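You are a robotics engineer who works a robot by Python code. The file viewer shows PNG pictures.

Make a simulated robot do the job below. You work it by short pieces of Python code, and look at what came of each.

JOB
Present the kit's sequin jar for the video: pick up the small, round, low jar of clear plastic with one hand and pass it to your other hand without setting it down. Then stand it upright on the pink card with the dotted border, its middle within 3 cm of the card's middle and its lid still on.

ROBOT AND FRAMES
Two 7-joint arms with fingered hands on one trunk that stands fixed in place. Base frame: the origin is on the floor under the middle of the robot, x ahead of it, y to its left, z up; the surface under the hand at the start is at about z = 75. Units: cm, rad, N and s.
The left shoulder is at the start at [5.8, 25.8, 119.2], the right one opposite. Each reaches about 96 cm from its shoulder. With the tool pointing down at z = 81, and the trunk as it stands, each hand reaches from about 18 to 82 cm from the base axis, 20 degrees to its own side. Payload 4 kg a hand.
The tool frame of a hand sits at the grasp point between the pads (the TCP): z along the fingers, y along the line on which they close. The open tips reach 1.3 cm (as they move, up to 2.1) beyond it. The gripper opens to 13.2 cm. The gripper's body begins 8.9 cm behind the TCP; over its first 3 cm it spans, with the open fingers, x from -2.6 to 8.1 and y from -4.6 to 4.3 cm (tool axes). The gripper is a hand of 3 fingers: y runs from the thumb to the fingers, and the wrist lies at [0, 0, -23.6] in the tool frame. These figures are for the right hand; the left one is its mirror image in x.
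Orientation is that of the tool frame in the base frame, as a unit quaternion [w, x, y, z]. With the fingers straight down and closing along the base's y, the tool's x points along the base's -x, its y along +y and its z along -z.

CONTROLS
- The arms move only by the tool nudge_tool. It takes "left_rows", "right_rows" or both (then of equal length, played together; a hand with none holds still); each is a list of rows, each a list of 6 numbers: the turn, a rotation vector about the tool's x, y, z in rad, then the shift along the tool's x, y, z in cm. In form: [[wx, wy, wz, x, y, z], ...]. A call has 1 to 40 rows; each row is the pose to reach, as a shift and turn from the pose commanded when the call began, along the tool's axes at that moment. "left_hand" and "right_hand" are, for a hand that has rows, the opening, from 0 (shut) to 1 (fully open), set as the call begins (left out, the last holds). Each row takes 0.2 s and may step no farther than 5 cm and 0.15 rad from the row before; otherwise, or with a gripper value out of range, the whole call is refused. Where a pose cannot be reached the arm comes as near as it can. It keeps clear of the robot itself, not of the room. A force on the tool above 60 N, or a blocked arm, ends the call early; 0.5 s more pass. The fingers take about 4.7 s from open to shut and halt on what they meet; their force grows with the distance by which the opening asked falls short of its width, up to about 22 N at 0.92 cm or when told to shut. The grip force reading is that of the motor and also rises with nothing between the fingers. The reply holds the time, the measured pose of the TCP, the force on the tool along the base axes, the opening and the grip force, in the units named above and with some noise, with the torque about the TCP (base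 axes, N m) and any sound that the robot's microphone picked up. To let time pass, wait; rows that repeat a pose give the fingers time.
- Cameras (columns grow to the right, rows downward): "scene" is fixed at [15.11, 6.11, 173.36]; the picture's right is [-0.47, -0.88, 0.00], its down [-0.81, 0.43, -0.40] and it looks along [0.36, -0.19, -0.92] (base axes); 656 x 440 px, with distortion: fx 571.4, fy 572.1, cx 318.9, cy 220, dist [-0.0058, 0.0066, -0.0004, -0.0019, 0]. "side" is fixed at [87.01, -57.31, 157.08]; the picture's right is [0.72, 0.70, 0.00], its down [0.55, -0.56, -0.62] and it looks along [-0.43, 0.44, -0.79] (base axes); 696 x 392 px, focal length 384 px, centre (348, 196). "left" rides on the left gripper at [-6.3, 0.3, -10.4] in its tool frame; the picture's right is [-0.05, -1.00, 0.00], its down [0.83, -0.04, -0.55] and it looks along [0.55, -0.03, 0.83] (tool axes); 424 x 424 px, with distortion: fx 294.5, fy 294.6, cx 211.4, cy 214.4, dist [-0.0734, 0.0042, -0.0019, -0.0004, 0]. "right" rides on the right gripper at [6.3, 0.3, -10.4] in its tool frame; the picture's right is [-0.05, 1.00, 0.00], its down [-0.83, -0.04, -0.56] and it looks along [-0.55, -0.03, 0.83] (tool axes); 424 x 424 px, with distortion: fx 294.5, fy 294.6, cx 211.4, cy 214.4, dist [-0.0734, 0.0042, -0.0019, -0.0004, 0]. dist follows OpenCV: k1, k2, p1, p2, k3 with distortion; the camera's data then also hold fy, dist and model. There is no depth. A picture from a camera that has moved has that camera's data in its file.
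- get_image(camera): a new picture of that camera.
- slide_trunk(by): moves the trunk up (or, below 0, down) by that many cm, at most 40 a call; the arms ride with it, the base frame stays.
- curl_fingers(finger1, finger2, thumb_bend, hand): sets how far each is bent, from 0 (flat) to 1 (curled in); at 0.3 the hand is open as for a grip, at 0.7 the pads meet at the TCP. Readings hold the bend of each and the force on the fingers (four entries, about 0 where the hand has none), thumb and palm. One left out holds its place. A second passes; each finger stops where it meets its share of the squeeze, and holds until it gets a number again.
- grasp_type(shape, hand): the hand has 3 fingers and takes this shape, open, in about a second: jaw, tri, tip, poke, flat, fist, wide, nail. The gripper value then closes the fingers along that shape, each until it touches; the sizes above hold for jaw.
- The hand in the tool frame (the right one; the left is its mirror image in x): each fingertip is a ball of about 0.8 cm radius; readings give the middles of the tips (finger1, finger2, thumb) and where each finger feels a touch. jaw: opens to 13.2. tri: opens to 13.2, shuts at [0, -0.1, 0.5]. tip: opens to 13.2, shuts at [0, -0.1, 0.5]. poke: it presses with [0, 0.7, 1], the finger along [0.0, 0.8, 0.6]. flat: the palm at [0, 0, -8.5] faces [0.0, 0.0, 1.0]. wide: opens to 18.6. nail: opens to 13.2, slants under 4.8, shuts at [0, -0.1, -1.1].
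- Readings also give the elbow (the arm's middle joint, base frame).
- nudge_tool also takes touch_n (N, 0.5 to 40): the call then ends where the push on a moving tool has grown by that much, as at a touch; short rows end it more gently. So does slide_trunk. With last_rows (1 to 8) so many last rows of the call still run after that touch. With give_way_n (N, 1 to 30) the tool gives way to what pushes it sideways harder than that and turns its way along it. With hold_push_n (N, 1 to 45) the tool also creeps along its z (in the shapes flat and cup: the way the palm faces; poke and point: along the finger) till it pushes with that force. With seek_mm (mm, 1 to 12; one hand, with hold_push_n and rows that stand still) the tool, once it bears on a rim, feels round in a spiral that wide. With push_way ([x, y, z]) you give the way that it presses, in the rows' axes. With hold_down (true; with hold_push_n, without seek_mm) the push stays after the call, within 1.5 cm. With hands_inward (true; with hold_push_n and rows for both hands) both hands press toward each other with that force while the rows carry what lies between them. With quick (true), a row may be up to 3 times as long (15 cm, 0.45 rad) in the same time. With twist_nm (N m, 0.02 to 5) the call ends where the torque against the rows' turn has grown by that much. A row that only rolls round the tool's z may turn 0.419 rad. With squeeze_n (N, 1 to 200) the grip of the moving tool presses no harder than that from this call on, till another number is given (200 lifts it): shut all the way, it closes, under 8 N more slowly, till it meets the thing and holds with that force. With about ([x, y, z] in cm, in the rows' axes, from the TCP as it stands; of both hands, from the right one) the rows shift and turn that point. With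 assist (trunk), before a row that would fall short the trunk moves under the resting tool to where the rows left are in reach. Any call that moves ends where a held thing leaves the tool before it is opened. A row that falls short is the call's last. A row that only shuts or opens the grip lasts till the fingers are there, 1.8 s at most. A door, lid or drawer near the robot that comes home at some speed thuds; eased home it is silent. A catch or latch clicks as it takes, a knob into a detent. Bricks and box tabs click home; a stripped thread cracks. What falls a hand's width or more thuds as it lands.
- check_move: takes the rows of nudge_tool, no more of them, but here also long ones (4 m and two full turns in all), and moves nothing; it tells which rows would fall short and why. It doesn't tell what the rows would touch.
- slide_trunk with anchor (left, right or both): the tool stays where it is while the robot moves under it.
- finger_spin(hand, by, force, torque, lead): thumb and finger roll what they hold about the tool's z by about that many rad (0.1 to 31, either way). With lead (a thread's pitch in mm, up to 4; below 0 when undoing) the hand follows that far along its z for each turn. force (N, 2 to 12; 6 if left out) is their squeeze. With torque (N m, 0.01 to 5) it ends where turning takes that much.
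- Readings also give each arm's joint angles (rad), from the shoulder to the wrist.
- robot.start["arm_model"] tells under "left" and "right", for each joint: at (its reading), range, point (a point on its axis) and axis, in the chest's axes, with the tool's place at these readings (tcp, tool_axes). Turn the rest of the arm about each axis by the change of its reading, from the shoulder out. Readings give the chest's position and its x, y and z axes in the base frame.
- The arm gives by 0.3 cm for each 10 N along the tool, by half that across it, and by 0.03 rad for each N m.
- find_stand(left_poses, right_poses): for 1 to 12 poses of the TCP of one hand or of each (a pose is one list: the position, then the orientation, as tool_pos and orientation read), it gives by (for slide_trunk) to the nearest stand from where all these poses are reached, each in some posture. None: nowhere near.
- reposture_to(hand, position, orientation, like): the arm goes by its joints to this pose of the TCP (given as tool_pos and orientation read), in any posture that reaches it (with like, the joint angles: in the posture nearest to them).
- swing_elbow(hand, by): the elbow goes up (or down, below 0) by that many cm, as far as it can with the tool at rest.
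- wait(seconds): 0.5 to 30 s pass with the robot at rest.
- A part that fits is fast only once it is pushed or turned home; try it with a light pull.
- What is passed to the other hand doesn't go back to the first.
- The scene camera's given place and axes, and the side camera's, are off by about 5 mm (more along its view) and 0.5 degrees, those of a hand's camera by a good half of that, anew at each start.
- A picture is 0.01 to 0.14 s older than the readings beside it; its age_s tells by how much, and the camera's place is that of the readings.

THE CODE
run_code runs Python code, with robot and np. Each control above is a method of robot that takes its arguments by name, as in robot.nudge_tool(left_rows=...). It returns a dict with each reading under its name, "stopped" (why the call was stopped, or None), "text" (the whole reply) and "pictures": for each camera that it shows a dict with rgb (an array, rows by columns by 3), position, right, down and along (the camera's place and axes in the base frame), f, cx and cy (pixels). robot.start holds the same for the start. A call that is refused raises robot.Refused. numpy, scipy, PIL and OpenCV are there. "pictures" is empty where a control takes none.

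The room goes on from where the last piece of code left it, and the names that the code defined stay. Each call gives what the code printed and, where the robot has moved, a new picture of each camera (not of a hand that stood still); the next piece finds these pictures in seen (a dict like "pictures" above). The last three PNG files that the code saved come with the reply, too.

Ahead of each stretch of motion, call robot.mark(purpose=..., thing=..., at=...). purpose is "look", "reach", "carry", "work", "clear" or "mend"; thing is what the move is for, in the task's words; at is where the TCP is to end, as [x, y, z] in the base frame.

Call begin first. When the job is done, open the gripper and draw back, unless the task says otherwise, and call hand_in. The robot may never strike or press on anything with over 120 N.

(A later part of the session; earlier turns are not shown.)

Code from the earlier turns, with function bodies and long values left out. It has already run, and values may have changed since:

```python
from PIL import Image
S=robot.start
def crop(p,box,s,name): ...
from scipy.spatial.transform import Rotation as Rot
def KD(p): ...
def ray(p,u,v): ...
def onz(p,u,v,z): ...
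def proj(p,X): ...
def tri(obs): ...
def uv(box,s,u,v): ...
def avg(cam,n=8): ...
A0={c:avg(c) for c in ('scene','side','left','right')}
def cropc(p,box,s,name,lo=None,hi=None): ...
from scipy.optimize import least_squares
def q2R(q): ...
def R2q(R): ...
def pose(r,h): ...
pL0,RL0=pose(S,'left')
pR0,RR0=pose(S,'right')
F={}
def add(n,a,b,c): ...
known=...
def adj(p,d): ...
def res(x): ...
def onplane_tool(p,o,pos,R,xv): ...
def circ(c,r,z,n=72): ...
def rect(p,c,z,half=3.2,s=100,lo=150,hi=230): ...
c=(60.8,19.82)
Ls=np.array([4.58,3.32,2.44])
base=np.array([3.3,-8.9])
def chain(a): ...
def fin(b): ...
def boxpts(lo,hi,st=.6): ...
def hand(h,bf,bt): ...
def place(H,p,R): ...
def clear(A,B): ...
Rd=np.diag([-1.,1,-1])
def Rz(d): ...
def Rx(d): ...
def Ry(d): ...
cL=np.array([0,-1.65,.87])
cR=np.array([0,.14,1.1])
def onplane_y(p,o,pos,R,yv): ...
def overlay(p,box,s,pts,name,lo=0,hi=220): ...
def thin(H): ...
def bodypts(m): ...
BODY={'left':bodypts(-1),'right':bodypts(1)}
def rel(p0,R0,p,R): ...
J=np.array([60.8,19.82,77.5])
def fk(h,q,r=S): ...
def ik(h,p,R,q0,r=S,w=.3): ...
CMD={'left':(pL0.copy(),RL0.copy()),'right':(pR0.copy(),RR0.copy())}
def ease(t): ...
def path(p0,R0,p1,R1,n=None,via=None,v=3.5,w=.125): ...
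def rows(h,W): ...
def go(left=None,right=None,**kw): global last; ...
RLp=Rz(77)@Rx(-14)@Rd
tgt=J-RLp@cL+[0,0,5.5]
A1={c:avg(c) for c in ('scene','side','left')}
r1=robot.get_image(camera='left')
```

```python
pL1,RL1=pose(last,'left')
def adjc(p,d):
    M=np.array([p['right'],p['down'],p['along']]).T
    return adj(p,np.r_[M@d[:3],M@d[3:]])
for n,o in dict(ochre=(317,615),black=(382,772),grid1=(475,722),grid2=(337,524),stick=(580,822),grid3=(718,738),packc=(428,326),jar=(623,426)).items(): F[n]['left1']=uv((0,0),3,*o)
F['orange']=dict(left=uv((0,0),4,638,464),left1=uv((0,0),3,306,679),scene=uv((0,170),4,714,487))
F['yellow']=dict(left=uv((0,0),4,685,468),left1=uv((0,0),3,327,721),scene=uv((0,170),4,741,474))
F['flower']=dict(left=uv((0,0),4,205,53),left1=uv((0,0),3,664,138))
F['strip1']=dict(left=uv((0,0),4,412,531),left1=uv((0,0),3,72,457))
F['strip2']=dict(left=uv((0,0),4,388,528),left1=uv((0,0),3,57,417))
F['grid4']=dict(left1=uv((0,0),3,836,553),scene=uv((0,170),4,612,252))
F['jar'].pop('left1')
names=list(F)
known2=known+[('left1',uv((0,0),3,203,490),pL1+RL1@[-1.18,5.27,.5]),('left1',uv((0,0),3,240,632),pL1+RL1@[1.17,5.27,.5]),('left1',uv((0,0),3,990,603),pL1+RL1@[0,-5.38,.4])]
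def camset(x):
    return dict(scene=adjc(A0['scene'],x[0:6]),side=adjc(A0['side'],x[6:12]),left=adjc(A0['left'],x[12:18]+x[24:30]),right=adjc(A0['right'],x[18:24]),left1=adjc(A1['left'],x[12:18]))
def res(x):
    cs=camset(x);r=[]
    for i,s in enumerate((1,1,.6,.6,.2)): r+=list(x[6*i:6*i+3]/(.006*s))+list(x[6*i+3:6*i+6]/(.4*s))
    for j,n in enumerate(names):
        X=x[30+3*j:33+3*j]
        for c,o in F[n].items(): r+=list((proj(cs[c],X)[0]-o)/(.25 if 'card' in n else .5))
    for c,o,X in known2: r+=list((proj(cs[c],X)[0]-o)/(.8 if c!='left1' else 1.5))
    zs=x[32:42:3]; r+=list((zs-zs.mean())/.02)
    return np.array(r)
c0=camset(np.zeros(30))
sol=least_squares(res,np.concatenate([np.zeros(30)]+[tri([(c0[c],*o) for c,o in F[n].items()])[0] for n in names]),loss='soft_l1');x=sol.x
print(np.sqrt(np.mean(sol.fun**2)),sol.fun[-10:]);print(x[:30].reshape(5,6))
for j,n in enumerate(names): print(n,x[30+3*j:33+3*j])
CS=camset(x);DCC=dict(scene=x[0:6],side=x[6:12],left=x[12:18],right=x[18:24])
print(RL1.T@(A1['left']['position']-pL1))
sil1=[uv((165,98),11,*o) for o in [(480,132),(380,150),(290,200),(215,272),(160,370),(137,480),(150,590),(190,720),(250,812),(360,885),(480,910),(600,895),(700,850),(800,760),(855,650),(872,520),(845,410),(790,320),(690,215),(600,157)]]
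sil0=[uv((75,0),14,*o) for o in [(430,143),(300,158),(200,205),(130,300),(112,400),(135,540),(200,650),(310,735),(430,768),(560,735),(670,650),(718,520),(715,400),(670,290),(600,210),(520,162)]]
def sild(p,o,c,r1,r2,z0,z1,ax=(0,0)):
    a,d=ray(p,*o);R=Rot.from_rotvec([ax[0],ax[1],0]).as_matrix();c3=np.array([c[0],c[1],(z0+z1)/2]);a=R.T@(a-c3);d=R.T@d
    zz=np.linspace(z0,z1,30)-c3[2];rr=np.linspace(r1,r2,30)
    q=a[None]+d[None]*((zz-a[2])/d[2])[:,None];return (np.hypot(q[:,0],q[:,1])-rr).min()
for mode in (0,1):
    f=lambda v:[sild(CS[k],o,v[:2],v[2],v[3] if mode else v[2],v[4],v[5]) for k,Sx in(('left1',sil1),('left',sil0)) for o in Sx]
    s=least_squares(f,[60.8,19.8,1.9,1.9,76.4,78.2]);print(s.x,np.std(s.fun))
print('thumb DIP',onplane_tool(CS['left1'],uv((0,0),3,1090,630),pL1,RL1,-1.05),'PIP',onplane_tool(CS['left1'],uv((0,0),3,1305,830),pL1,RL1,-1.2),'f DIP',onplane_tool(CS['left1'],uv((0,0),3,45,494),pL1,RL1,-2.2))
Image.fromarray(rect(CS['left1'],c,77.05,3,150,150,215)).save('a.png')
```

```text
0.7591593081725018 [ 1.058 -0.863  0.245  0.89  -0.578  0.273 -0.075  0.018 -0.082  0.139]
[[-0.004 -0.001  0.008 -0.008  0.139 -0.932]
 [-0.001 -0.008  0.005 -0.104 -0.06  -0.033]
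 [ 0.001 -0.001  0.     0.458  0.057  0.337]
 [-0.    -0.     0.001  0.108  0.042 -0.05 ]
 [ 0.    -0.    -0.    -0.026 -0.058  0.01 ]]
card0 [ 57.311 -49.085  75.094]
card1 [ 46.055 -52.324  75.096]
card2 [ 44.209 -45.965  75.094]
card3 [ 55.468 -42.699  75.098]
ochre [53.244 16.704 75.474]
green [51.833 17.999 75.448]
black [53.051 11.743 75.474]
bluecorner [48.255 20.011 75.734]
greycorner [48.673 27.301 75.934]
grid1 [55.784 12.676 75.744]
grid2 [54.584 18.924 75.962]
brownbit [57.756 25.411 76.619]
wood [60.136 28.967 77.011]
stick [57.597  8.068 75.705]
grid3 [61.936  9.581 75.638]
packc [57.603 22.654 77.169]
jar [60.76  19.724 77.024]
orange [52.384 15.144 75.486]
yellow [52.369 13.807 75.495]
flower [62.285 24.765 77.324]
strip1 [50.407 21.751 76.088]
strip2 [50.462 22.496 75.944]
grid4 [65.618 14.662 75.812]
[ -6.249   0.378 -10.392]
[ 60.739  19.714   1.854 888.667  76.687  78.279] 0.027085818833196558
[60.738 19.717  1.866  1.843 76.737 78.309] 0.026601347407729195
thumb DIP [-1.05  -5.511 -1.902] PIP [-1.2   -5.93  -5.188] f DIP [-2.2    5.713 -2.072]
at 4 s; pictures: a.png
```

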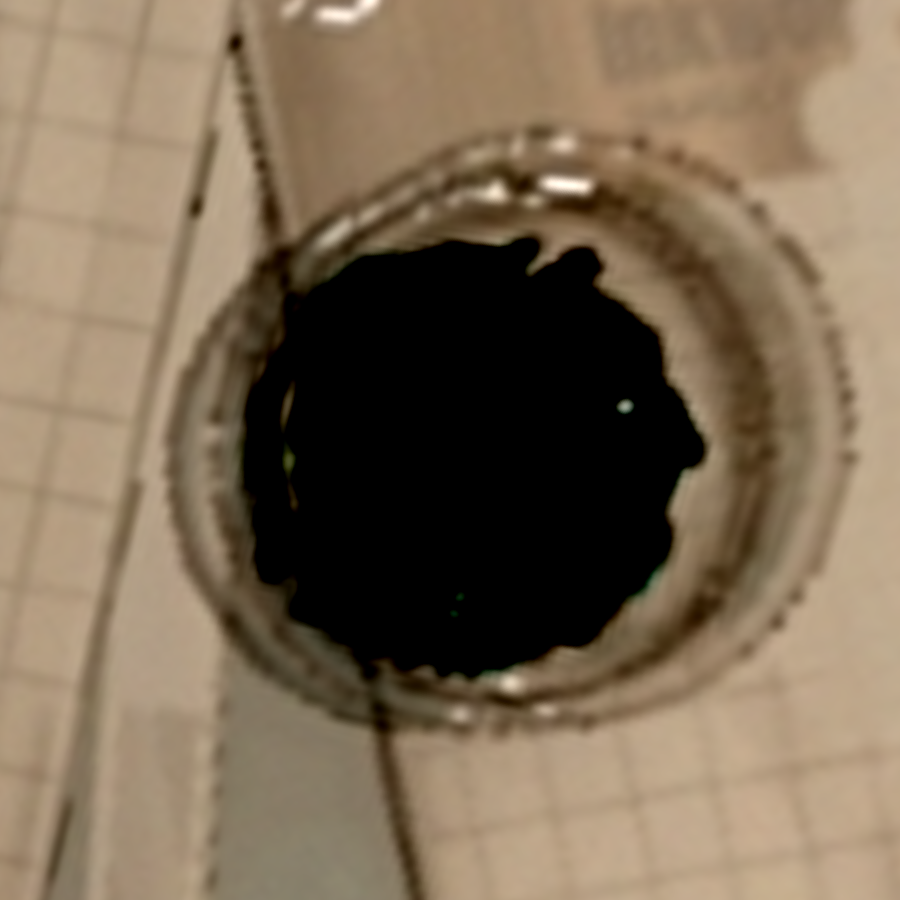

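```python
J=np.array([60.74,19.72,77.5])
robot.mark(purpose='reach',thing='sequin jar',at=[59.3,20.0,78.3])
r=robot.curl_fingers(finger1=.62,finger2=.62,thumb_bend=.04,hand='left');last=r
print(r['text'])
```

```text
time_s: 5.7
left_tool_pos: [58.95, 20.28, 83.65]
left_orientation: [0.076, -0.617, 0.778, -0.095]
left_contact_force: [-0.9, -0.9, -0.1]
left_mean force: [-0.06, 0.02, 0.19]
left_ft_torque: [0.01, -0.03, 0.0]
left_opening: 8.47
left_finger_force: 0.1
left_shape: fingers
left_bend: [0.55, 0.55, 0.4]
left_finger forces: [0.1, 0.0, 0.0, 0.0, 0.1, 0.0]
left_fingertips: [[-1.23, 3.21, 0.64], [1.19, 3.19, 0.6], [0.0, -6.65, 0.29]]
left_joint angles: [1.539, 0.874, -1.625, 1.649, -1.845, 1.187, 0.6]
left_elbow: [29.5, 49.9, 115.11]
right_tool_pos: [50.16, -35.22, 104.98]
right_orientation: [-0.001, -0.001, 1.0, 0.001]
right_contact_force: [0.0, 0.5, -0.3]
right_mean force: [-0.08, -0.02, 0.05]
right_ft_torque: [0.0, 0.0, 0.01]
right_opening: 13.19
right_finger_force: 0.1
right_shape: jaw
right_bend: [0.3, 0.3, 0.3]
right_finger forces: [0.0, 0.0, 0.1, 0.1, 0.0, 0.1]
right_fingertips: [[1.2, 7.5, 0.4], [-1.17, 7.39, 0.47], [-0.02, -7.5, 0.42]]
right_joint angles: [-0.325, 2.115, 0.583, 2.103, 2.012, -1.37, -0.803]
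right_elbow: [16.73, -53.91, 134.96]
trunk travel left (down, up): [-22.5, 23.7]
chest position: [2.26, -0.1, 119.68]
chest axes: [[0.989, 0.0, -0.1476], [0.0, 1.0, 0.0003], [0.1476, -0.0003, 0.989]]
at 6 s; pictures: scene, left, side
```

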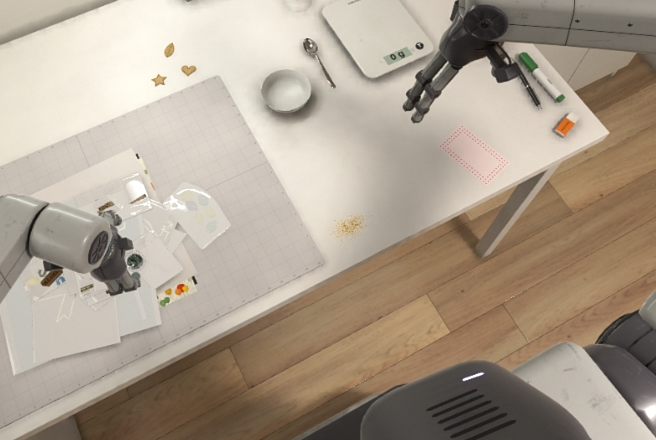

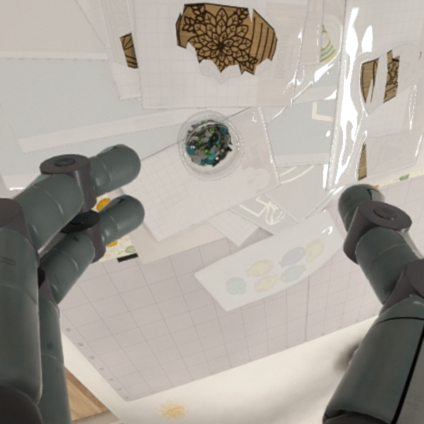

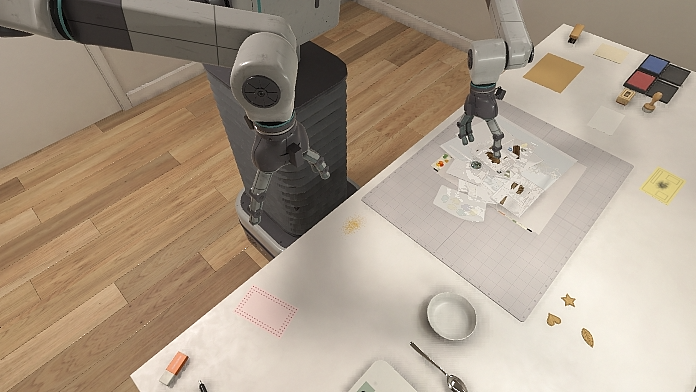

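```python
def show(r,hs=('left',)):
    print('t',r['time_s'],'stopped',r['stopped'])
    for l in r['text'].split('\n'):
        if any(l.startswith(h) for h in hs) or not l.startswith(('left','right','trunk','chest','time')): print(l)
r=robot.wait(seconds=.5);last=r;show(r)
```

```text
t 6.2 stopped None
left_tool_pos: [58.95, 20.28, 83.65]
left_orientation: [0.076, -0.617, 0.778, -0.095]
left_contact_force: [-0.3, -0.7, 0.4]
left_mean force: [-0.42, 0.48, -0.15]
left_ft_torque: [0.0, 0.01, 0.01]
left_opening: 8.15
left_finger_force: 0.1
left_shape: fingers
left_bend: [0.6, 0.6, 0.38]
left_finger forces: [0.0, 0.0, 0.0, 0.0, 0.0, 0.1]
left_fingertips: [[-1.16, 2.38, 0.53], [1.27, 2.42, 0.39], [0.06, -7.2, 0.22]]
left_joint angles: [1.539, 0.874, -1.625, 1.649, -1.845, 1.187, 0.6]
left_elbow: [29.5, 49.9, 115.11]
at 6 s; pictures: scene, left, side
```

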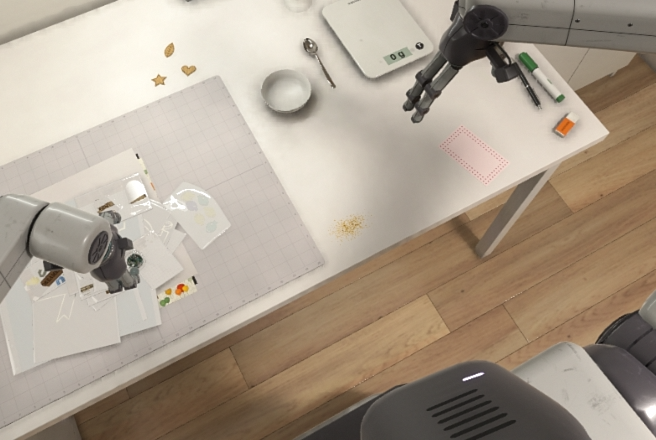

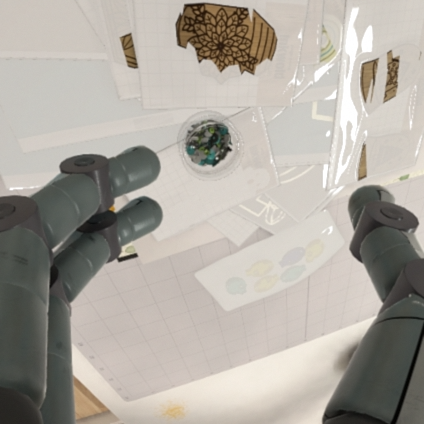

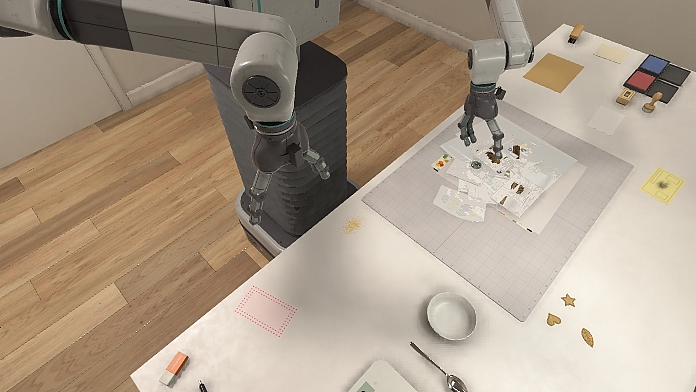

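```python
r=robot.curl_fingers(finger1=.73,finger2=.73,thumb_bend=.42,hand='left');show(r)
r=robot.wait(seconds=1.);last=r;show(r)
```

```text
t 7.5 stopped None
left_tool_pos: [58.95, 20.28, 83.65]
left_orientation: [0.076, -0.617, 0.778, -0.095]
left_contact_force: [-0.2, 0.2, -0.3]
left_mean force: [0.01, -0.02, 0.18]
left_ft_torque: [0.02, -0.02, -0.03]
left_opening: 5.12
left_finger_force: 0.0
left_shape: fingers
left_bend: [0.71, 0.71, 0.43]
left_finger forces: [0.0, 0.1, 0.0, 0.0, 0.0, 0.0]
left_fingertips: [[-1.23, 0.85, 0.33], [1.15, 0.78, 0.28], [-0.04, -5.76, 0.44]]
left_joint angles: [1.539, 0.874, -1.625, 1.649, -1.845, 1.187, 0.6]
left_elbow: [29.5, 49.9, 115.11]
t 8.5 stopped None
left_tool_pos: [58.95, 20.28, 83.65]
left_orientation: [0.076, -0.617, 0.778, -0.095]
left_contact_force: [-0.2, 0.0, 0.6]
left_mean force: [0.02, 0.02, 0.27]
left_ft_torque: [0.0, 0.0, 0.01]
left_opening: 4.57
left_finger_force: 0.2
left_shape: fingers
left_bend: [0.73, 0.73, 0.43]
left_finger forces: [0.0, 0.0, 0.0, 0.0, 0.1, 0.0]
left_fingertips: [[-1.18, 0.33, 0.09], [1.1, 0.26, 0.12], [-0.04, -5.76, 0.44]]
left_joint angles: [1.539, 0.874, -1.625, 1.649, -1.845, 1.187, 0.6]
left_elbow: [29.5, 49.9, 115.11]
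at 8 s; pictures: scene, left, side
```

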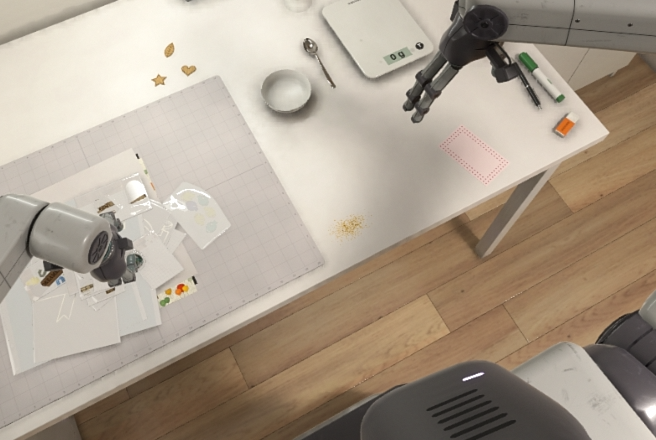

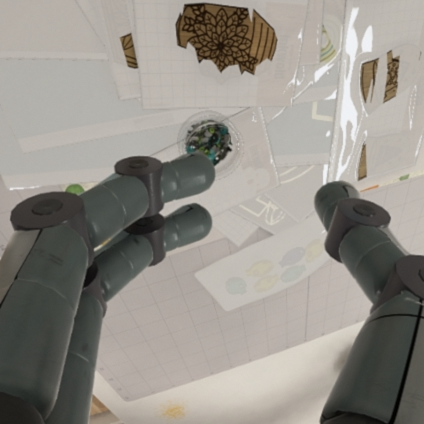

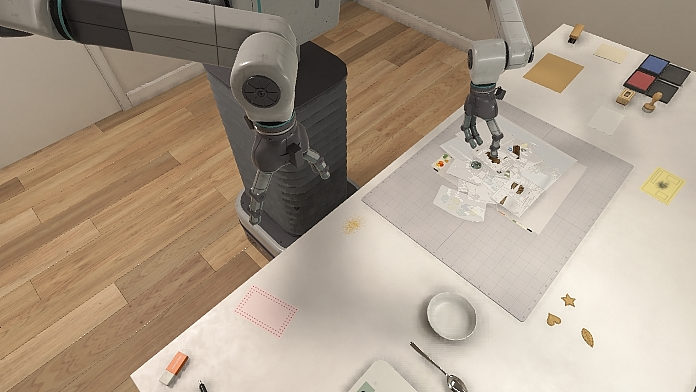

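```python
A2=avg('left',4);cl=adjc(A2,DCC['left']);pL1,RL1=pose(last,'left')
print('f DIP',onplane_tool(cl,(140,164.5),pL1,RL1,-2.25),'PIP',onplane_tool(cl,(47,207),pL1,RL1,-2.4),'thumb DIP',onplane_tool(cl,(370,210),pL1,RL1,-1.05))
def fin2(y,z):
    ang=np.radians(-7-max(0,.45-z)*22)
    dip=np.array([y,z])-Ls[2]*np.array([np.sin(ang),np.cos(ang)])
    d=dip-base;n=min(np.linalg.norm(d),Ls[0]+Ls[1]-1e-3);al=np.arccos((Ls[0]**2+n*n-Ls[1]**2)/(2*Ls[0]*n));a=np.arctan2(d[0],d[1])+al
    return np.array([base,base+Ls[0]*np.array([np.sin(a),np.cos(a)]),dip,[y,z]])
print(fin2(.3,.1),fin2(5.76,.44))
def hand2(h,f,t):
    out=[]
    for xx,sg,b in((1.18,1,f),(-1.18,1,f),(0,-1,t)):
        Jn=fin2(*b);rr=[1.15,1.25,1.05,.8]
        for i in range(3):
            for s in np.linspace(0,1,7):
                q=Jn[i]*(1-s)+Jn[i+1]*s;out.append([xx,sg*q[0],q[1],rr[i]*(1-s)+rr[i+1]*s])
    return np.vstack([out,BODY[h]])
def jar_in_left(f,lean,hf):
    R=Rx(-lean)@Rd;ft=R@[0,f[0],f[1]];return R.T@(ft+[0,-2.38,-hf])
for f,lean in(((.3,.1),13),((.3,.1),14.5),((-.05,-.2),16),((-.35,-.5),19)):
    cL=jar_in_left(f,lean,0.);ty=(5.04-(.45-f[1])*np.sin(np.radians(lean)))/np.cos(np.radians(lean))-f[0]
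    RL=Rx(-lean)@Rd;print(f,lean,'thumb',ty,'height over jar middle',(RL@([0,-ty,.45]-cL))[2])
    for th in (22,25,28,31):
        row=[]
        for yaw in (90,96,102,108):
            RR=Rz(yaw)@Ry(-th)@Rd;cR=np.array([0,.11,.47])
            d,i,j=clear(place(hand2('left',f,(ty,.45)),-RL@cL,RL),place(hand2('right',(2.55,.5),(2.55,.42)),-RR@cR+[0,0,.2],RR));row.append((float(d),i,j))
        print('  ',th,row)
```

```text
f DIP [-2.25   1.891 -1.84 ] PIP [-2.4    3.421 -4.652] thumb DIP [-1.05  -5.758 -1.91 ]
[[ 3.3   -8.9  ]
 [ 3.519 -4.325]
 [ 0.919 -2.26 ]
 [ 0.3    0.1  ]] [[ 3.3   -8.9  ]
 [ 6.131 -5.3  ]
 [ 6.067 -1.981]
 [ 5.76   0.44 ]]
(0.3, 0.1) 13 thumb 4.791768836384747 height over jar middle 0.8043692455451511
   22 [(0.03, 45, 221), (-0.01, 94, 728), (-0.09, 94, 728), (-0.16, 94, 728)]
   25 [(0.26, 45, 221), (0.27, 45, 221), (0.28, 59, 13), (0.01, 59, 13)]
   28 [(0.36, 19, 41), (0.47, 46, 221), (0.27, 59, 13), (0.01, 59, 13)]
   31 [(0.39, 19, 41), (0.54, 59, 13), (0.28, 59, 13), (0.02, 60, 13)]
(0.3, 0.1) 14.5 thumb 4.8153014189517735 height over jar middle 0.9419175158844971
   22 [(0.09, 45, 221), (0.09, 45, 221), (0.11, 45, 221), (0.04, 59, 13)]
   25 [(0.32, 46, 221), (0.33, 46, 221), (0.29, 59, 13), (0.03, 59, 13)]
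   28 [(0.37, 20, 41), (0.52, 46, 221), (0.29, 59, 13), (0.03, 60, 13)]
   31 [(0.4, 19, 41), (0.56, 60, 13), (0.29, 60, 13), (0.03, 60, 13)]
(-0.05, -0.2) 16 thumb 5.106724655999249 height over jar middle 0.7690021109143504
   22 [(0.29, 20, 41), (0.53, 58, 13), (0.28, 58, 13), (0.03, 59, 13)]
   25 [(0.33, 20, 41), (0.53, 59, 13), (0.28, 59, 13), (0.02, 59, 13)]
   28 [(0.37, 20, 41), (0.53, 59, 13), (0.27, 59, 13), (0.02, 59, 13)]
   31 [(0.41, 20, 41), (0.54, 59, 13), (0.28, 59, 13), (0.03, 60, 13)]
(-0.35, -0.5) 19 thumb 5.353297000555638 height over jar middle 0.7306715238525757
   22 [(0.29, 20, 41), (0.52, 58, 13), (0.28, 58, 13), (0.04, 59, 13)]
   25 [(0.33, 20, 41), (0.53, 58, 13), (0.28, 59, 13), (0.03, 59, 13)]
   28 [(0.37, 20, 41), (0.53, 59, 13), (0.28, 59, 13), (0.03, 59, 13)]
   31 [(0.41, 20, 41), (0.53, 59, 13), (0.28, 59, 13), (0.04, 59, 13)]
at 8 s; pictures: none, as the robot has not moved
```

```python
print([onplane_tool(cl,o,pL1,RL1,-2.25) for o in[(15,164.5),(64,163),(84,163)]],onplane_tool(cl,(10,208),pL1,RL1,-2.4))
r=robot.curl_fingers(finger1=.75,finger2=.75,thumb_bend=.40,hand='left');last=r;show(r)
CMD['left']=pose(r,'left')
ft=np.array(r['left_fingertips']);fm=ft[:2].mean(0);fm[0]=0
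RLp=Rz(77)@Rx(-15)@Rd;u=Rz(77)@[0,1,0]
def Lpose(gap,z): return np.r_[J[:2],z]+u*(2.38+gap)-RLp@fm
up=Lpose(.45,79.9)
print('thumb rel jar',(up+RLp@ft[2]-J)@u,(up+RLp@ft[2]))
robot.mark(purpose='reach',thing='sequin jar',at=[float(v) for v in Lpose(.12,77.35)])
W=path(*CMD['left'],up,RLp,n=4)
r=go(left=W)
p,R=pose(r,'left');print(up,(np.array(r['left_fingertips'])@R.T+p))
```

```text
[array([-2.25 ,  5.616, -2.201]), array([-2.25 ,  4.196, -1.963]), array([-2.25 ,  3.597, -1.905])] [-2.4    4.229 -4.764]
t 9.3 stopped None
left_tool_pos: [58.95, 20.28, 83.65]
left_orientation: [0.076, -0.617, 0.778, -0.095]
left_contact_force: [-0.5, -0.1, 0.8]
left_mean force: [-0.02, -0.3, 0.13]
left_ft_torque: [0.02, -0.01, 0.03]
left_opening: 4.64
left_finger_force: 0.0
left_shape: fingers
left_bend: [0.75, 0.75, 0.41]
left_finger forces: [0.0, 0.0, 0.0, 0.1, 0.1, 0.1]
left_fingertips: [[-1.23, -0.06, -0.2], [1.25, -0.12, -0.03], [-0.01, -6.08, 0.42]]
left_joint angles: [1.539, 0.874, -1.625, 1.649, -1.845, 1.187, 0.6]
left_elbow: [29.5, 49.9, 115.11]
thumb rel jar -3.094363888601367 [63.757 19.034 80.934]
time_s: 10.6
left_tool_pos: [57.91, 20.54, 79.85]
left_orientation: [0.081, -0.62, 0.774, -0.102]
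left_contact_force: [-0.4, -0.4, -0.4]
left_ft_torque: [0.04, 0.0, -0.01]
left_opening: 4.64
left_finger_force: 0.0
left_shape: fingers
left_bend: [0.75, 0.75, 0.41]
left_finger forces: [0.1, 0.1, 0.0, 0.0, 0.1, 0.1]
left_fingertips: [[-1.23, -0.06, -0.2], [1.25, -0.12, -0.03], [-0.01, -6.08, 0.42]]
left_joint angles: [1.478, 0.88, -1.644, 1.658, -1.909, 1.114, 0.642]
left_elbow: [29.27, 50.09, 113.35]
right_tool_pos: [50.15, -35.22, 104.99]
right_orientation: [-0.001, -0.001, 1.0, 0.001]
right_contact_force: [-0.3, 1.3, -0.2]
right_ft_torque: [0.03, -0.01, 0.01]
right_opening: 13.19
right_finger_force: 0.1
right_shape: jaw
right_bend: [0.3, 0.3, 0.3]
right_finger forces: [0.0, 0.1, 0.1, 0.0, 0.0, 0.1]
right_fingertips: [[1.2, 7.5, 0.4], [-1.17, 7.39, 0.47], [-0.02, -7.5, 0.42]]
right_joint angles: [-0.325, 2.115, 0.583, 2.103, 2.012, -1.37, -0.805]
right_elbow: [16.73, -53.91, 134.96]
left joints allow a turn about the tool's z of: [3.665, -2.443]
trunk travel left (down, up): [-22.5, 23.7]
chest position: [2.25, -0.1, 119.69]
chest axes: [[0.9891, 0.0, -0.1475], [0.0, 1.0, 0.0003], [0.1475, -0.0003, 0.9891]]
[57.927 20.369 79.766] [[58.185 21.739 80.057]
 [57.743 19.297 79.911]
 [63.75  19.244 81.014]]
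at 11 s; pictures: scene, left, side
```

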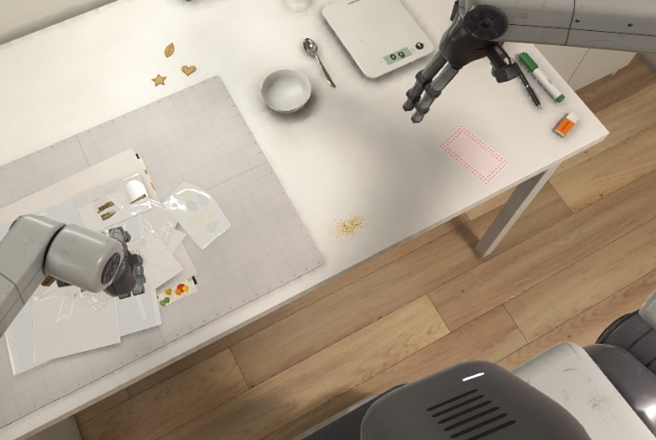

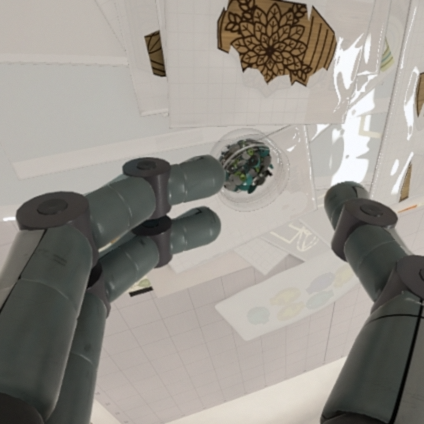

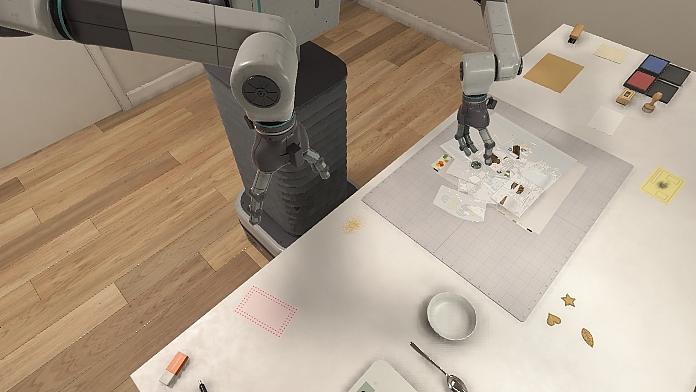

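```python
A3=avg('left',6);cl=adjc(A3,DCC['left']);p,R=pose(last,'left')
tips=np.c_[np.array(last['left_fingertips'])@R.T+p,[.8]*3]
pts=list(circ(J,1.86,76.7,36))+list(circ(J,1.86,78.3,36))+list(tips)
overlay(cl,(160,110,380,260),5,pts,'a.png',60,220)
cropc(cl,(200,118,300,218),10,'b.png',130,215);
```

```text
at 11 s; pictures: a.png, b.png
```

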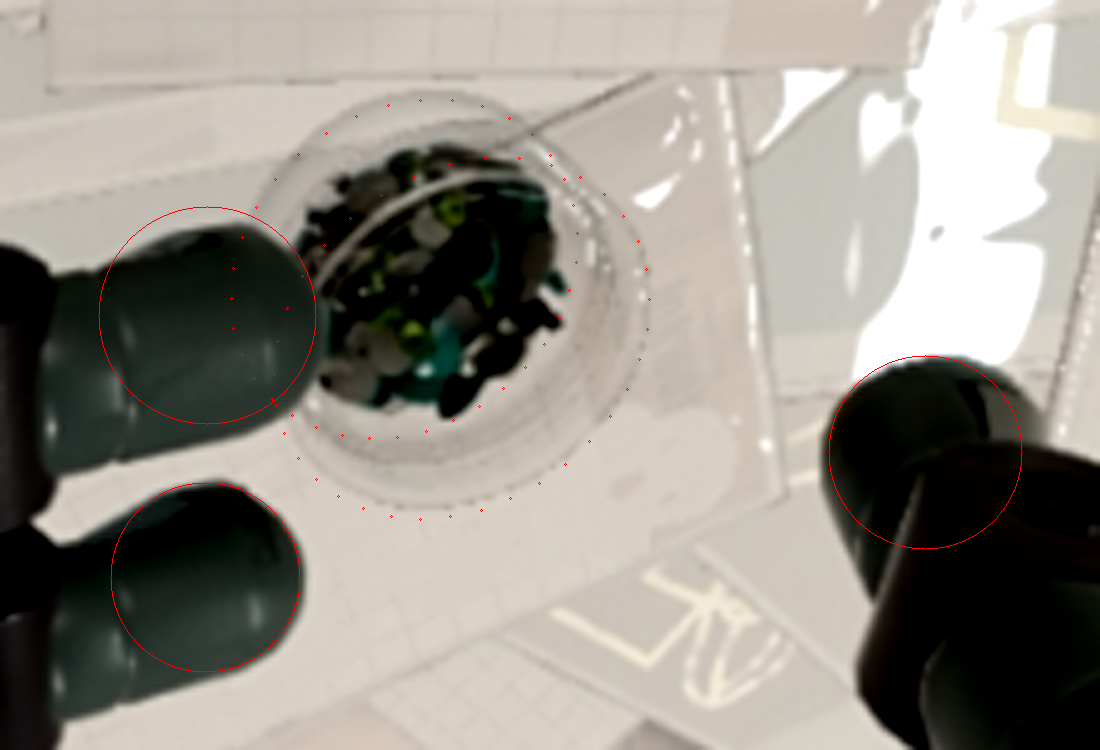

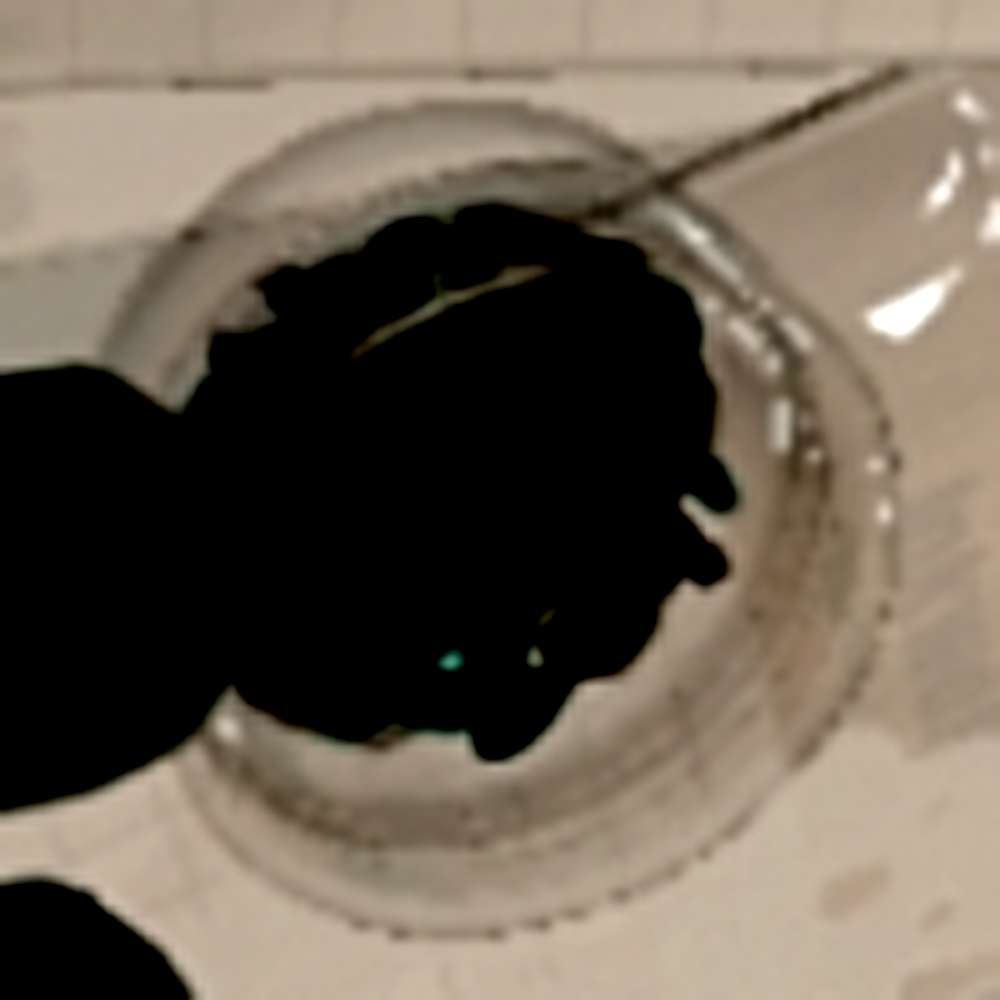

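```python
CS['left3']=cl
sil3=[uv((200,118),10,*o) for o in [(100,355),(150,275),(220,195),(330,125),(460,100),(570,118),(660,178),(760,280),(850,370),(897,470),(890,600),(845,715),(760,805),(650,882),(550,922),(440,937),(330,918),(250,865),(200,800)]]
for ax in (0,1):
    f=lambda v:[sild(CS[k],o,v[:2],v[2],v[2],v[3],v[4],v[5:7]*ax) for k,Sx in(('left3',sil3),('left1',sil1),('left',sil0)) for o in Sx]+list(v[5:7]*.1)
    s=least_squares(f,[60.8,19.8,1.9,76.4,78.2,0,0]);print(s.x,np.std(s.fun))
print('packc',tri([(CS['left3'],*uv((160,110),5,48,92)),(CS['left1'],*F['packc']['left1']),(CS['left'],*F['packc']['left'])]))
print('edge/strip crossing',onz(CS['left1'],*uv((165,98),11,0,555),76.1),onz(CS['left1'],*uv((165,98),11,930,102),76.1),onz(CS['left'],*uv((75,0),14,545,905),76.1),onz(CS['left'],*uv((75,0),14,255,5),76.1))
```

```text
[60.756 19.732  1.846 76.593 78.248  0.     0.   ] 0.03980895021764762
[60.759 19.733  1.841 76.576 78.254  0.02  -0.05 ] 0.03600626478932522
packc (array([57.62, 22.65, 77.14]), [0.01, 0.03, 0.03])
edge/strip crossing [58.176 19.75  76.1  ] [63.84  20.949 76.1  ] [57.736 19.608 76.1  ] [63.432 21.012 76.1  ]
at 11 s; pictures: none, as the robot has not moved
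```

```python
J=np.array([60.76,19.78,77.42]);fm=np.array([0,-.09,-.14])
CMD['left']=pose(last,'left')
def go(left=None,right=None,**kw):
    global last
    if left: kw['left_rows']=rows('left',left)
    if right: kw['right_rows']=rows('right',right)
    r=robot.nudge_tool(**kw);last=r
    for h,W in(('left',left),('right',right)):
        if W: CMD[h]=pose(r,h) if r['stopped'] else W[-1]
    show(r,tuple(h for h,W in(('left',left),('right',right)) if W));return r
W=[(Lpose(g,z),RLp) for g,z in[(.45,79.4),(.45,78.9),(.45,78.4),(.4,78.0),(.32,77.7),(.22,77.45),(.12,77.3)]]
r=go(left=W,touch_n=3)
p,R=pose(r,'left');print(W[-1][0],(np.array(r['left_fingertips'])@R.T+p))
```

```text
t 12.5 stopped None
left_tool_pos: [58.23, 20.1, 77.01]
left_orientation: [0.08, -0.616, 0.777, -0.101]
left_contact_force: [-0.6, -0.1, 0.2]
left_ft_torque: [0.0, -0.02, 0.0]
left_opening: 4.64
left_finger_force: 0.0
left_shape: fingers
left_bend: [0.75, 0.75, 0.41]
left_finger forces: [0.0, 0.0, 0.1, 0.0, 0.0, 0.0]
left_fingertips: [[-1.23, -0.06, -0.2], [1.25, -0.12, -0.03], [-0.01, -6.08, 0.42]]
left_joint angles: [1.436, 0.848, -1.655, 1.607, -1.932, 1.068, 0.628]
left_elbow: [29.5, 49.1, 112.41]
left joints allow a turn about the tool's z of: [3.665, -2.443]
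[58.275 20.354 77.141] [[58.517 21.296 77.219]
 [58.05  18.858 77.07 ]
 [64.06  18.744 78.158]]
at 13 s; pictures: scene, left, side
```

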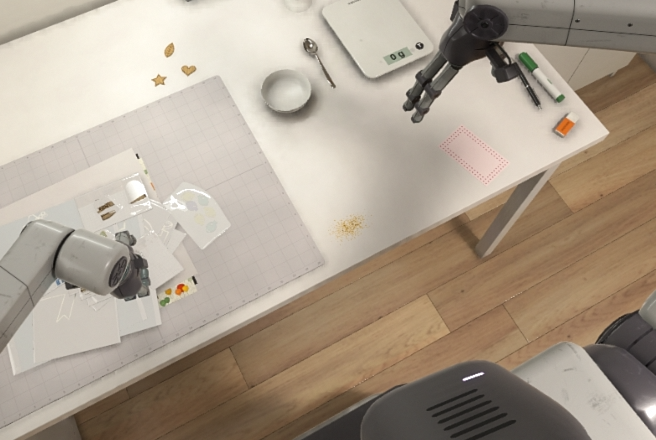

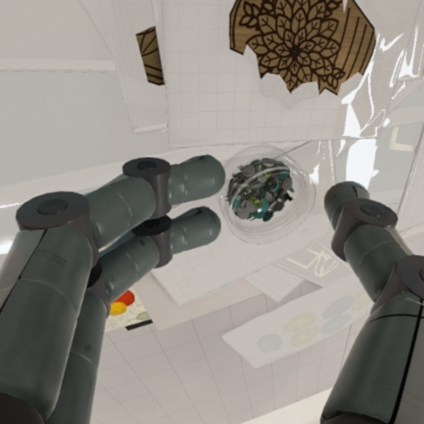

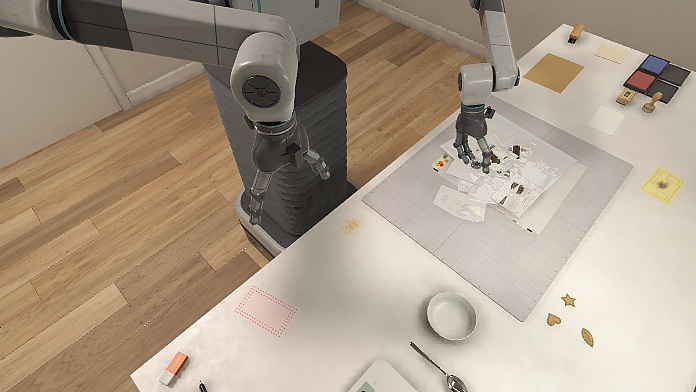

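```python
CMD['left']=(CMD['left'][0]+[.02,-.17,-.08],CMD['left'][1])
r=go(left=[(CMD['left'][0]+[.08,.2,0.02],RLp)],squeeze_n=8)
r=robot.curl_fingers(thumb_bend=.52,hand='left');last=r;show(r)
```

```text
t 13.0 stopped None
left_tool_pos: [58.36, 20.58, 76.97]
left_orientation: [0.08, -0.616, 0.777, -0.101]
left_contact_force: [0.0, -0.1, -0.2]
left_ft_torque: [-0.02, 0.02, 0.03]
left_opening: 4.64
left_finger_force: 0.0
left_shape: fingers
left_bend: [0.75, 0.75, 0.41]
left_finger forces: [0.0, 0.0, 0.1, 0.0, 0.0, 0.0]
left_fingertips: [[-1.23, -0.06, -0.2], [1.25, -0.12, -0.03], [-0.01, -6.08, 0.42]]
left_joint angles: [1.436, 0.852, -1.653, 1.606, -1.929, 1.068, 0.621]
left_elbow: [29.44, 49.33, 111.96]
left joints allow a turn about the tool's z of: [3.665, -2.443]
t 14.4 stopped None
left_tool_pos: [58.36, 20.57, 77.02]
left_orientation: [0.08, -0.616, 0.777, -0.101]
left_contact_force: [0.2, -0.1, 0.8]
left_mean force: [-0.14, -0.22, 0.72]
left_ft_torque: [-0.01, -0.02, 0.04]
left_opening: 3.34
left_finger_force: 8.9
left_shape: fingers
left_bend: [0.74, 0.74, 0.5]
left_finger forces: [4.3, 4.7, 0.0, 0.0, 8.9, 0.1]
left_fingertips: [[-1.15, 0.05, -0.06], [1.28, 0.22, 0.0], [0.03, -4.5, 0.54]]
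left_touch: [[-0.86, -0.38, 0.09], [0.78, -0.3, 0.06], [0.12, -3.93, 0.12]]
left_joint angles: [1.438, 0.852, -1.653, 1.606, -1.927, 1.068, 0.621]
left_elbow: [29.44, 49.33, 111.96]
at 14 s; pictures: scene, left, side
```

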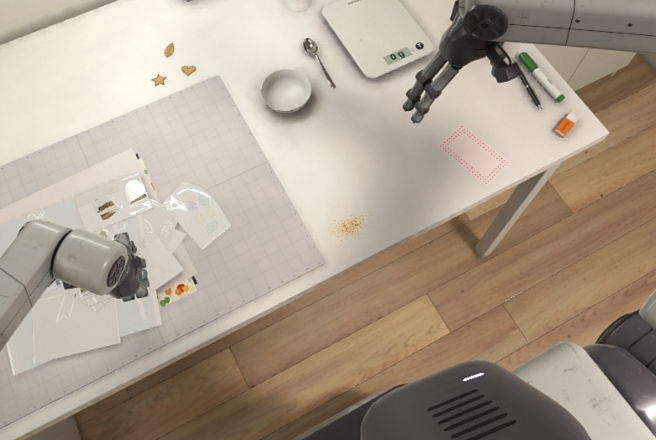

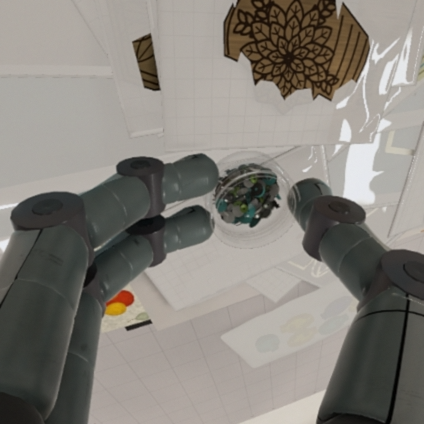

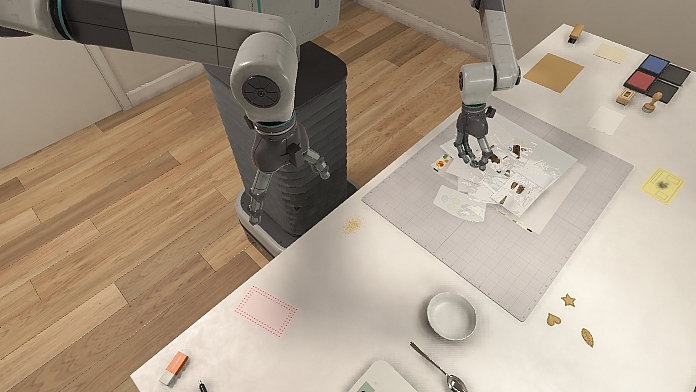

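```python
A4=avg('left',6);cl4=adjc(A4,DCC['left']);pG,RG=pose(last,'left')
tips=np.c_[np.array(last['left_fingertips'])@RG.T+pG,[.8]*3];print(tips,np.array(last['left_touch'])@RG.T+pG)
Jg=J+u*.3
pts=list(circ(Jg,1.85,76.6,36))+list(circ(Jg,1.85,78.25,36))+list(tips)
overlay(cl4,(160,120,350,280),6,pts,'a.png',60,220)
cropc(cl4,(195,140,310,255),9,'b.png',120,215);
```

```text
[[58.56  21.704 77.065  0.8  ]
 [57.861 19.372 76.964  0.8  ]
 [62.723 19.517 77.648  0.8  ]] [[58.936 21.318 77.03 ]
 [58.479 19.741 77.039]
 [62.062 19.58  77.908]]
at 18 s; pictures: a.png, b.png
```

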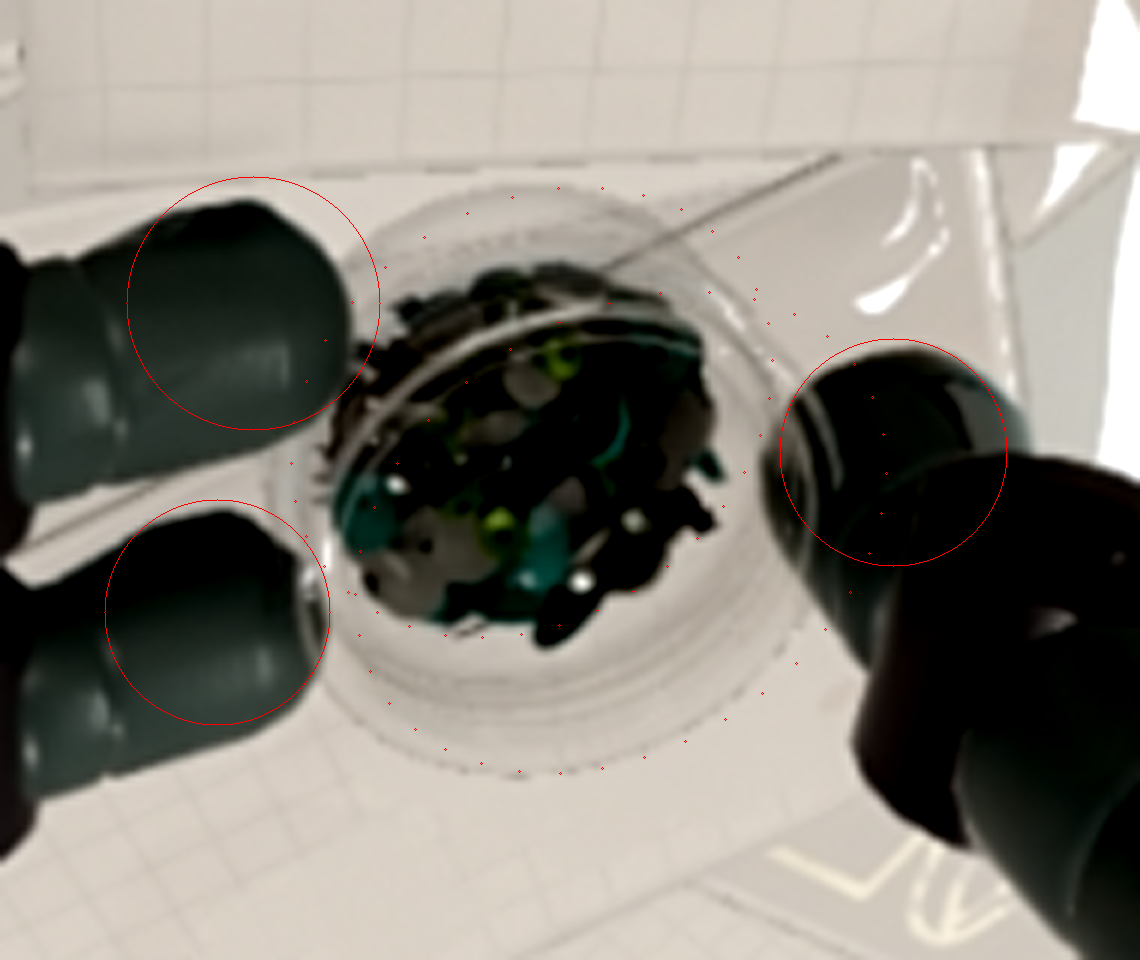

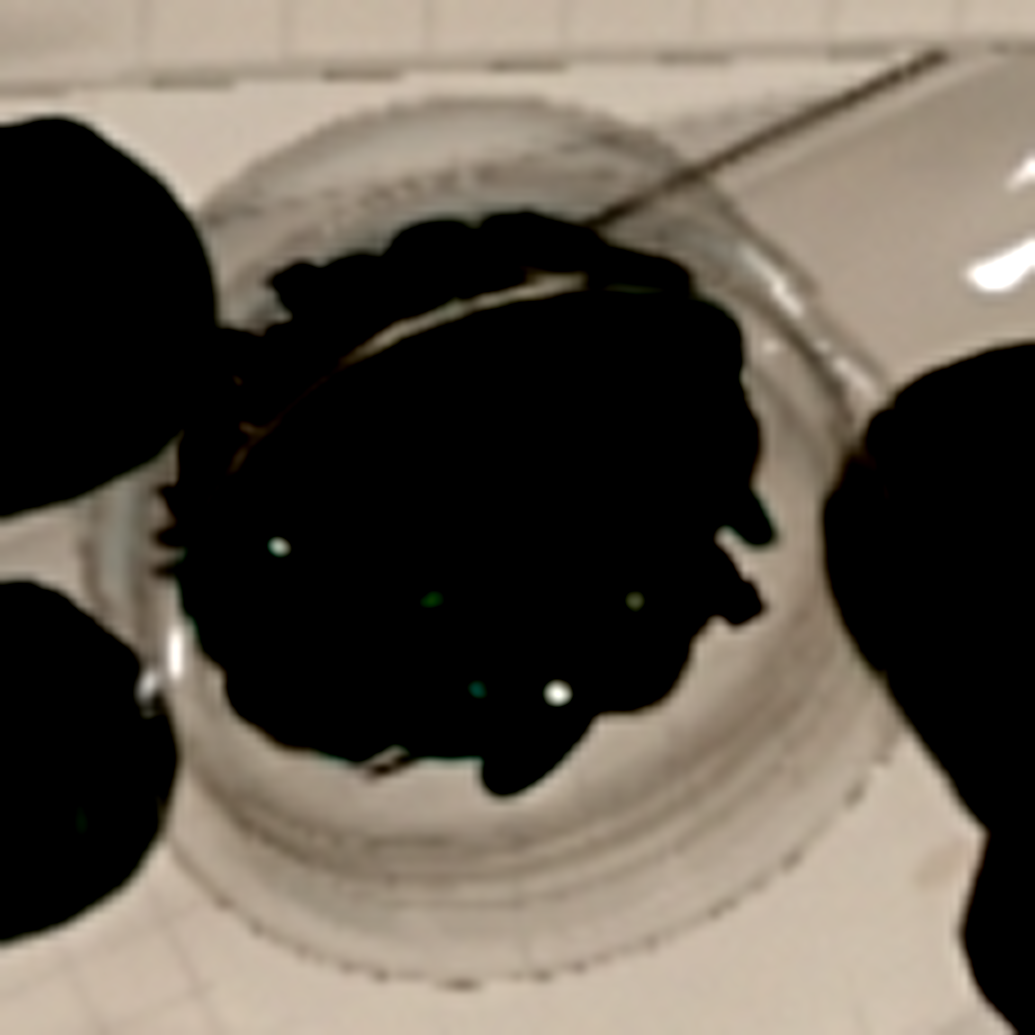

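```python
sil4=[uv((195,140),9,*o) for o in [(200,208),(280,145),(380,107),(480,95),(590,115),(680,165),(770,250),(870,372),(895,745),(800,860),(700,930),(580,975),(460,985),(340,965),(240,910),(180,850),(90,590),(82,530)]]
f=lambda v:[sild(cl4,o,v[:2],1.85,1.85,v[2],v[3]) for o in sil4]
s=least_squares(f,[60.3,19.8,76.6,78.25]);print(s.x,np.std(s.fun))
Jg=np.r_[s.x[:2],s.x[2:].mean()]
cL=RG.T@(Jg-pG);nL=RG.T@[0,0,1];print(cL,nL)
def fin2(y,z):
    ang=np.radians(np.interp(y,[-.1,.3,2.4,3.2,5.3,7.45],[-44,-39,-27,-21,-5,10.6]))
    dip=np.array([y,z])-2.5*np.array([np.sin(ang),np.cos(ang)])
    d=dip-base;n=min(np.linalg.norm(d),7.55);al=np.arccos((4.45**2+n*n-3.12**2)/(2*4.45*n));a=np.arctan2(d[0],d[1])+al
    return np.array([base,base+4.45*np.array([np.sin(a),np.cos(a)]),dip,[y,z]])
print(fin2(2.4,.5),fin2(5.38,.4))
HLg=hand2('left',(.15,-.03),(4.55,.48));RL=Rx(-15)@Rd;AL=place(HLg,-RL@cL,RL);print(AL[[20,41,62]])
cR=np.array([0,.15,.47])
for th in (20,23,26,29):
    row=[]
    for yaw in (90,94,98,102,106):
        RR=Rz(yaw)@Ry(-th)@Rd
        d,i,j=clear(AL,place(hand2('right',(2.4,.5),(2.4,.42)),-RR@cR+[0,0,.15],RR));row.append((float(d),i,j))
    print(th,row)
```

```text
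[60.302 19.66  75.957 78.047] 0.034312421233149884
[ 0.443 -2.024  0.554] [ 0.    -0.256 -0.967]
[[ 3.3   -8.9  ]
 [ 4.624 -4.651]
 [ 3.535 -1.728]
 [ 2.4    0.5  ]] [[ 3.3   -8.9  ]
 [ 5.781 -5.206]
 [ 5.573 -2.093]
 [ 5.38   0.4  ]]
[[-0.737  2.251  0.001  0.8  ]
 [ 1.623  2.251  0.001  0.8  ]
 [ 0.443 -2.42   0.725  0.8  ]]
20 [(0.05, 73, 760), (-0.0, 87, 728), (-0.06, 87, 728), (-0.11, 87, 728), (-0.16, 87, 728)]
23 [(0.39, 20, 41), (0.48, 45, 221), (0.46, 45, 221), (0.36, 41, 62), (0.19, 41, 62)]
26 [(0.42, 20, 41), (0.57, 20, 41), (0.53, 41, 62), (0.36, 41, 62), (0.19, 41, 62)]
29 [(0.46, 20, 41), (0.6, 20, 41), (0.53, 41, 62), (0.36, 41, 62), (0.19, 41, 62)]
at 18 s; pictures: none, as the robot has not moved
```

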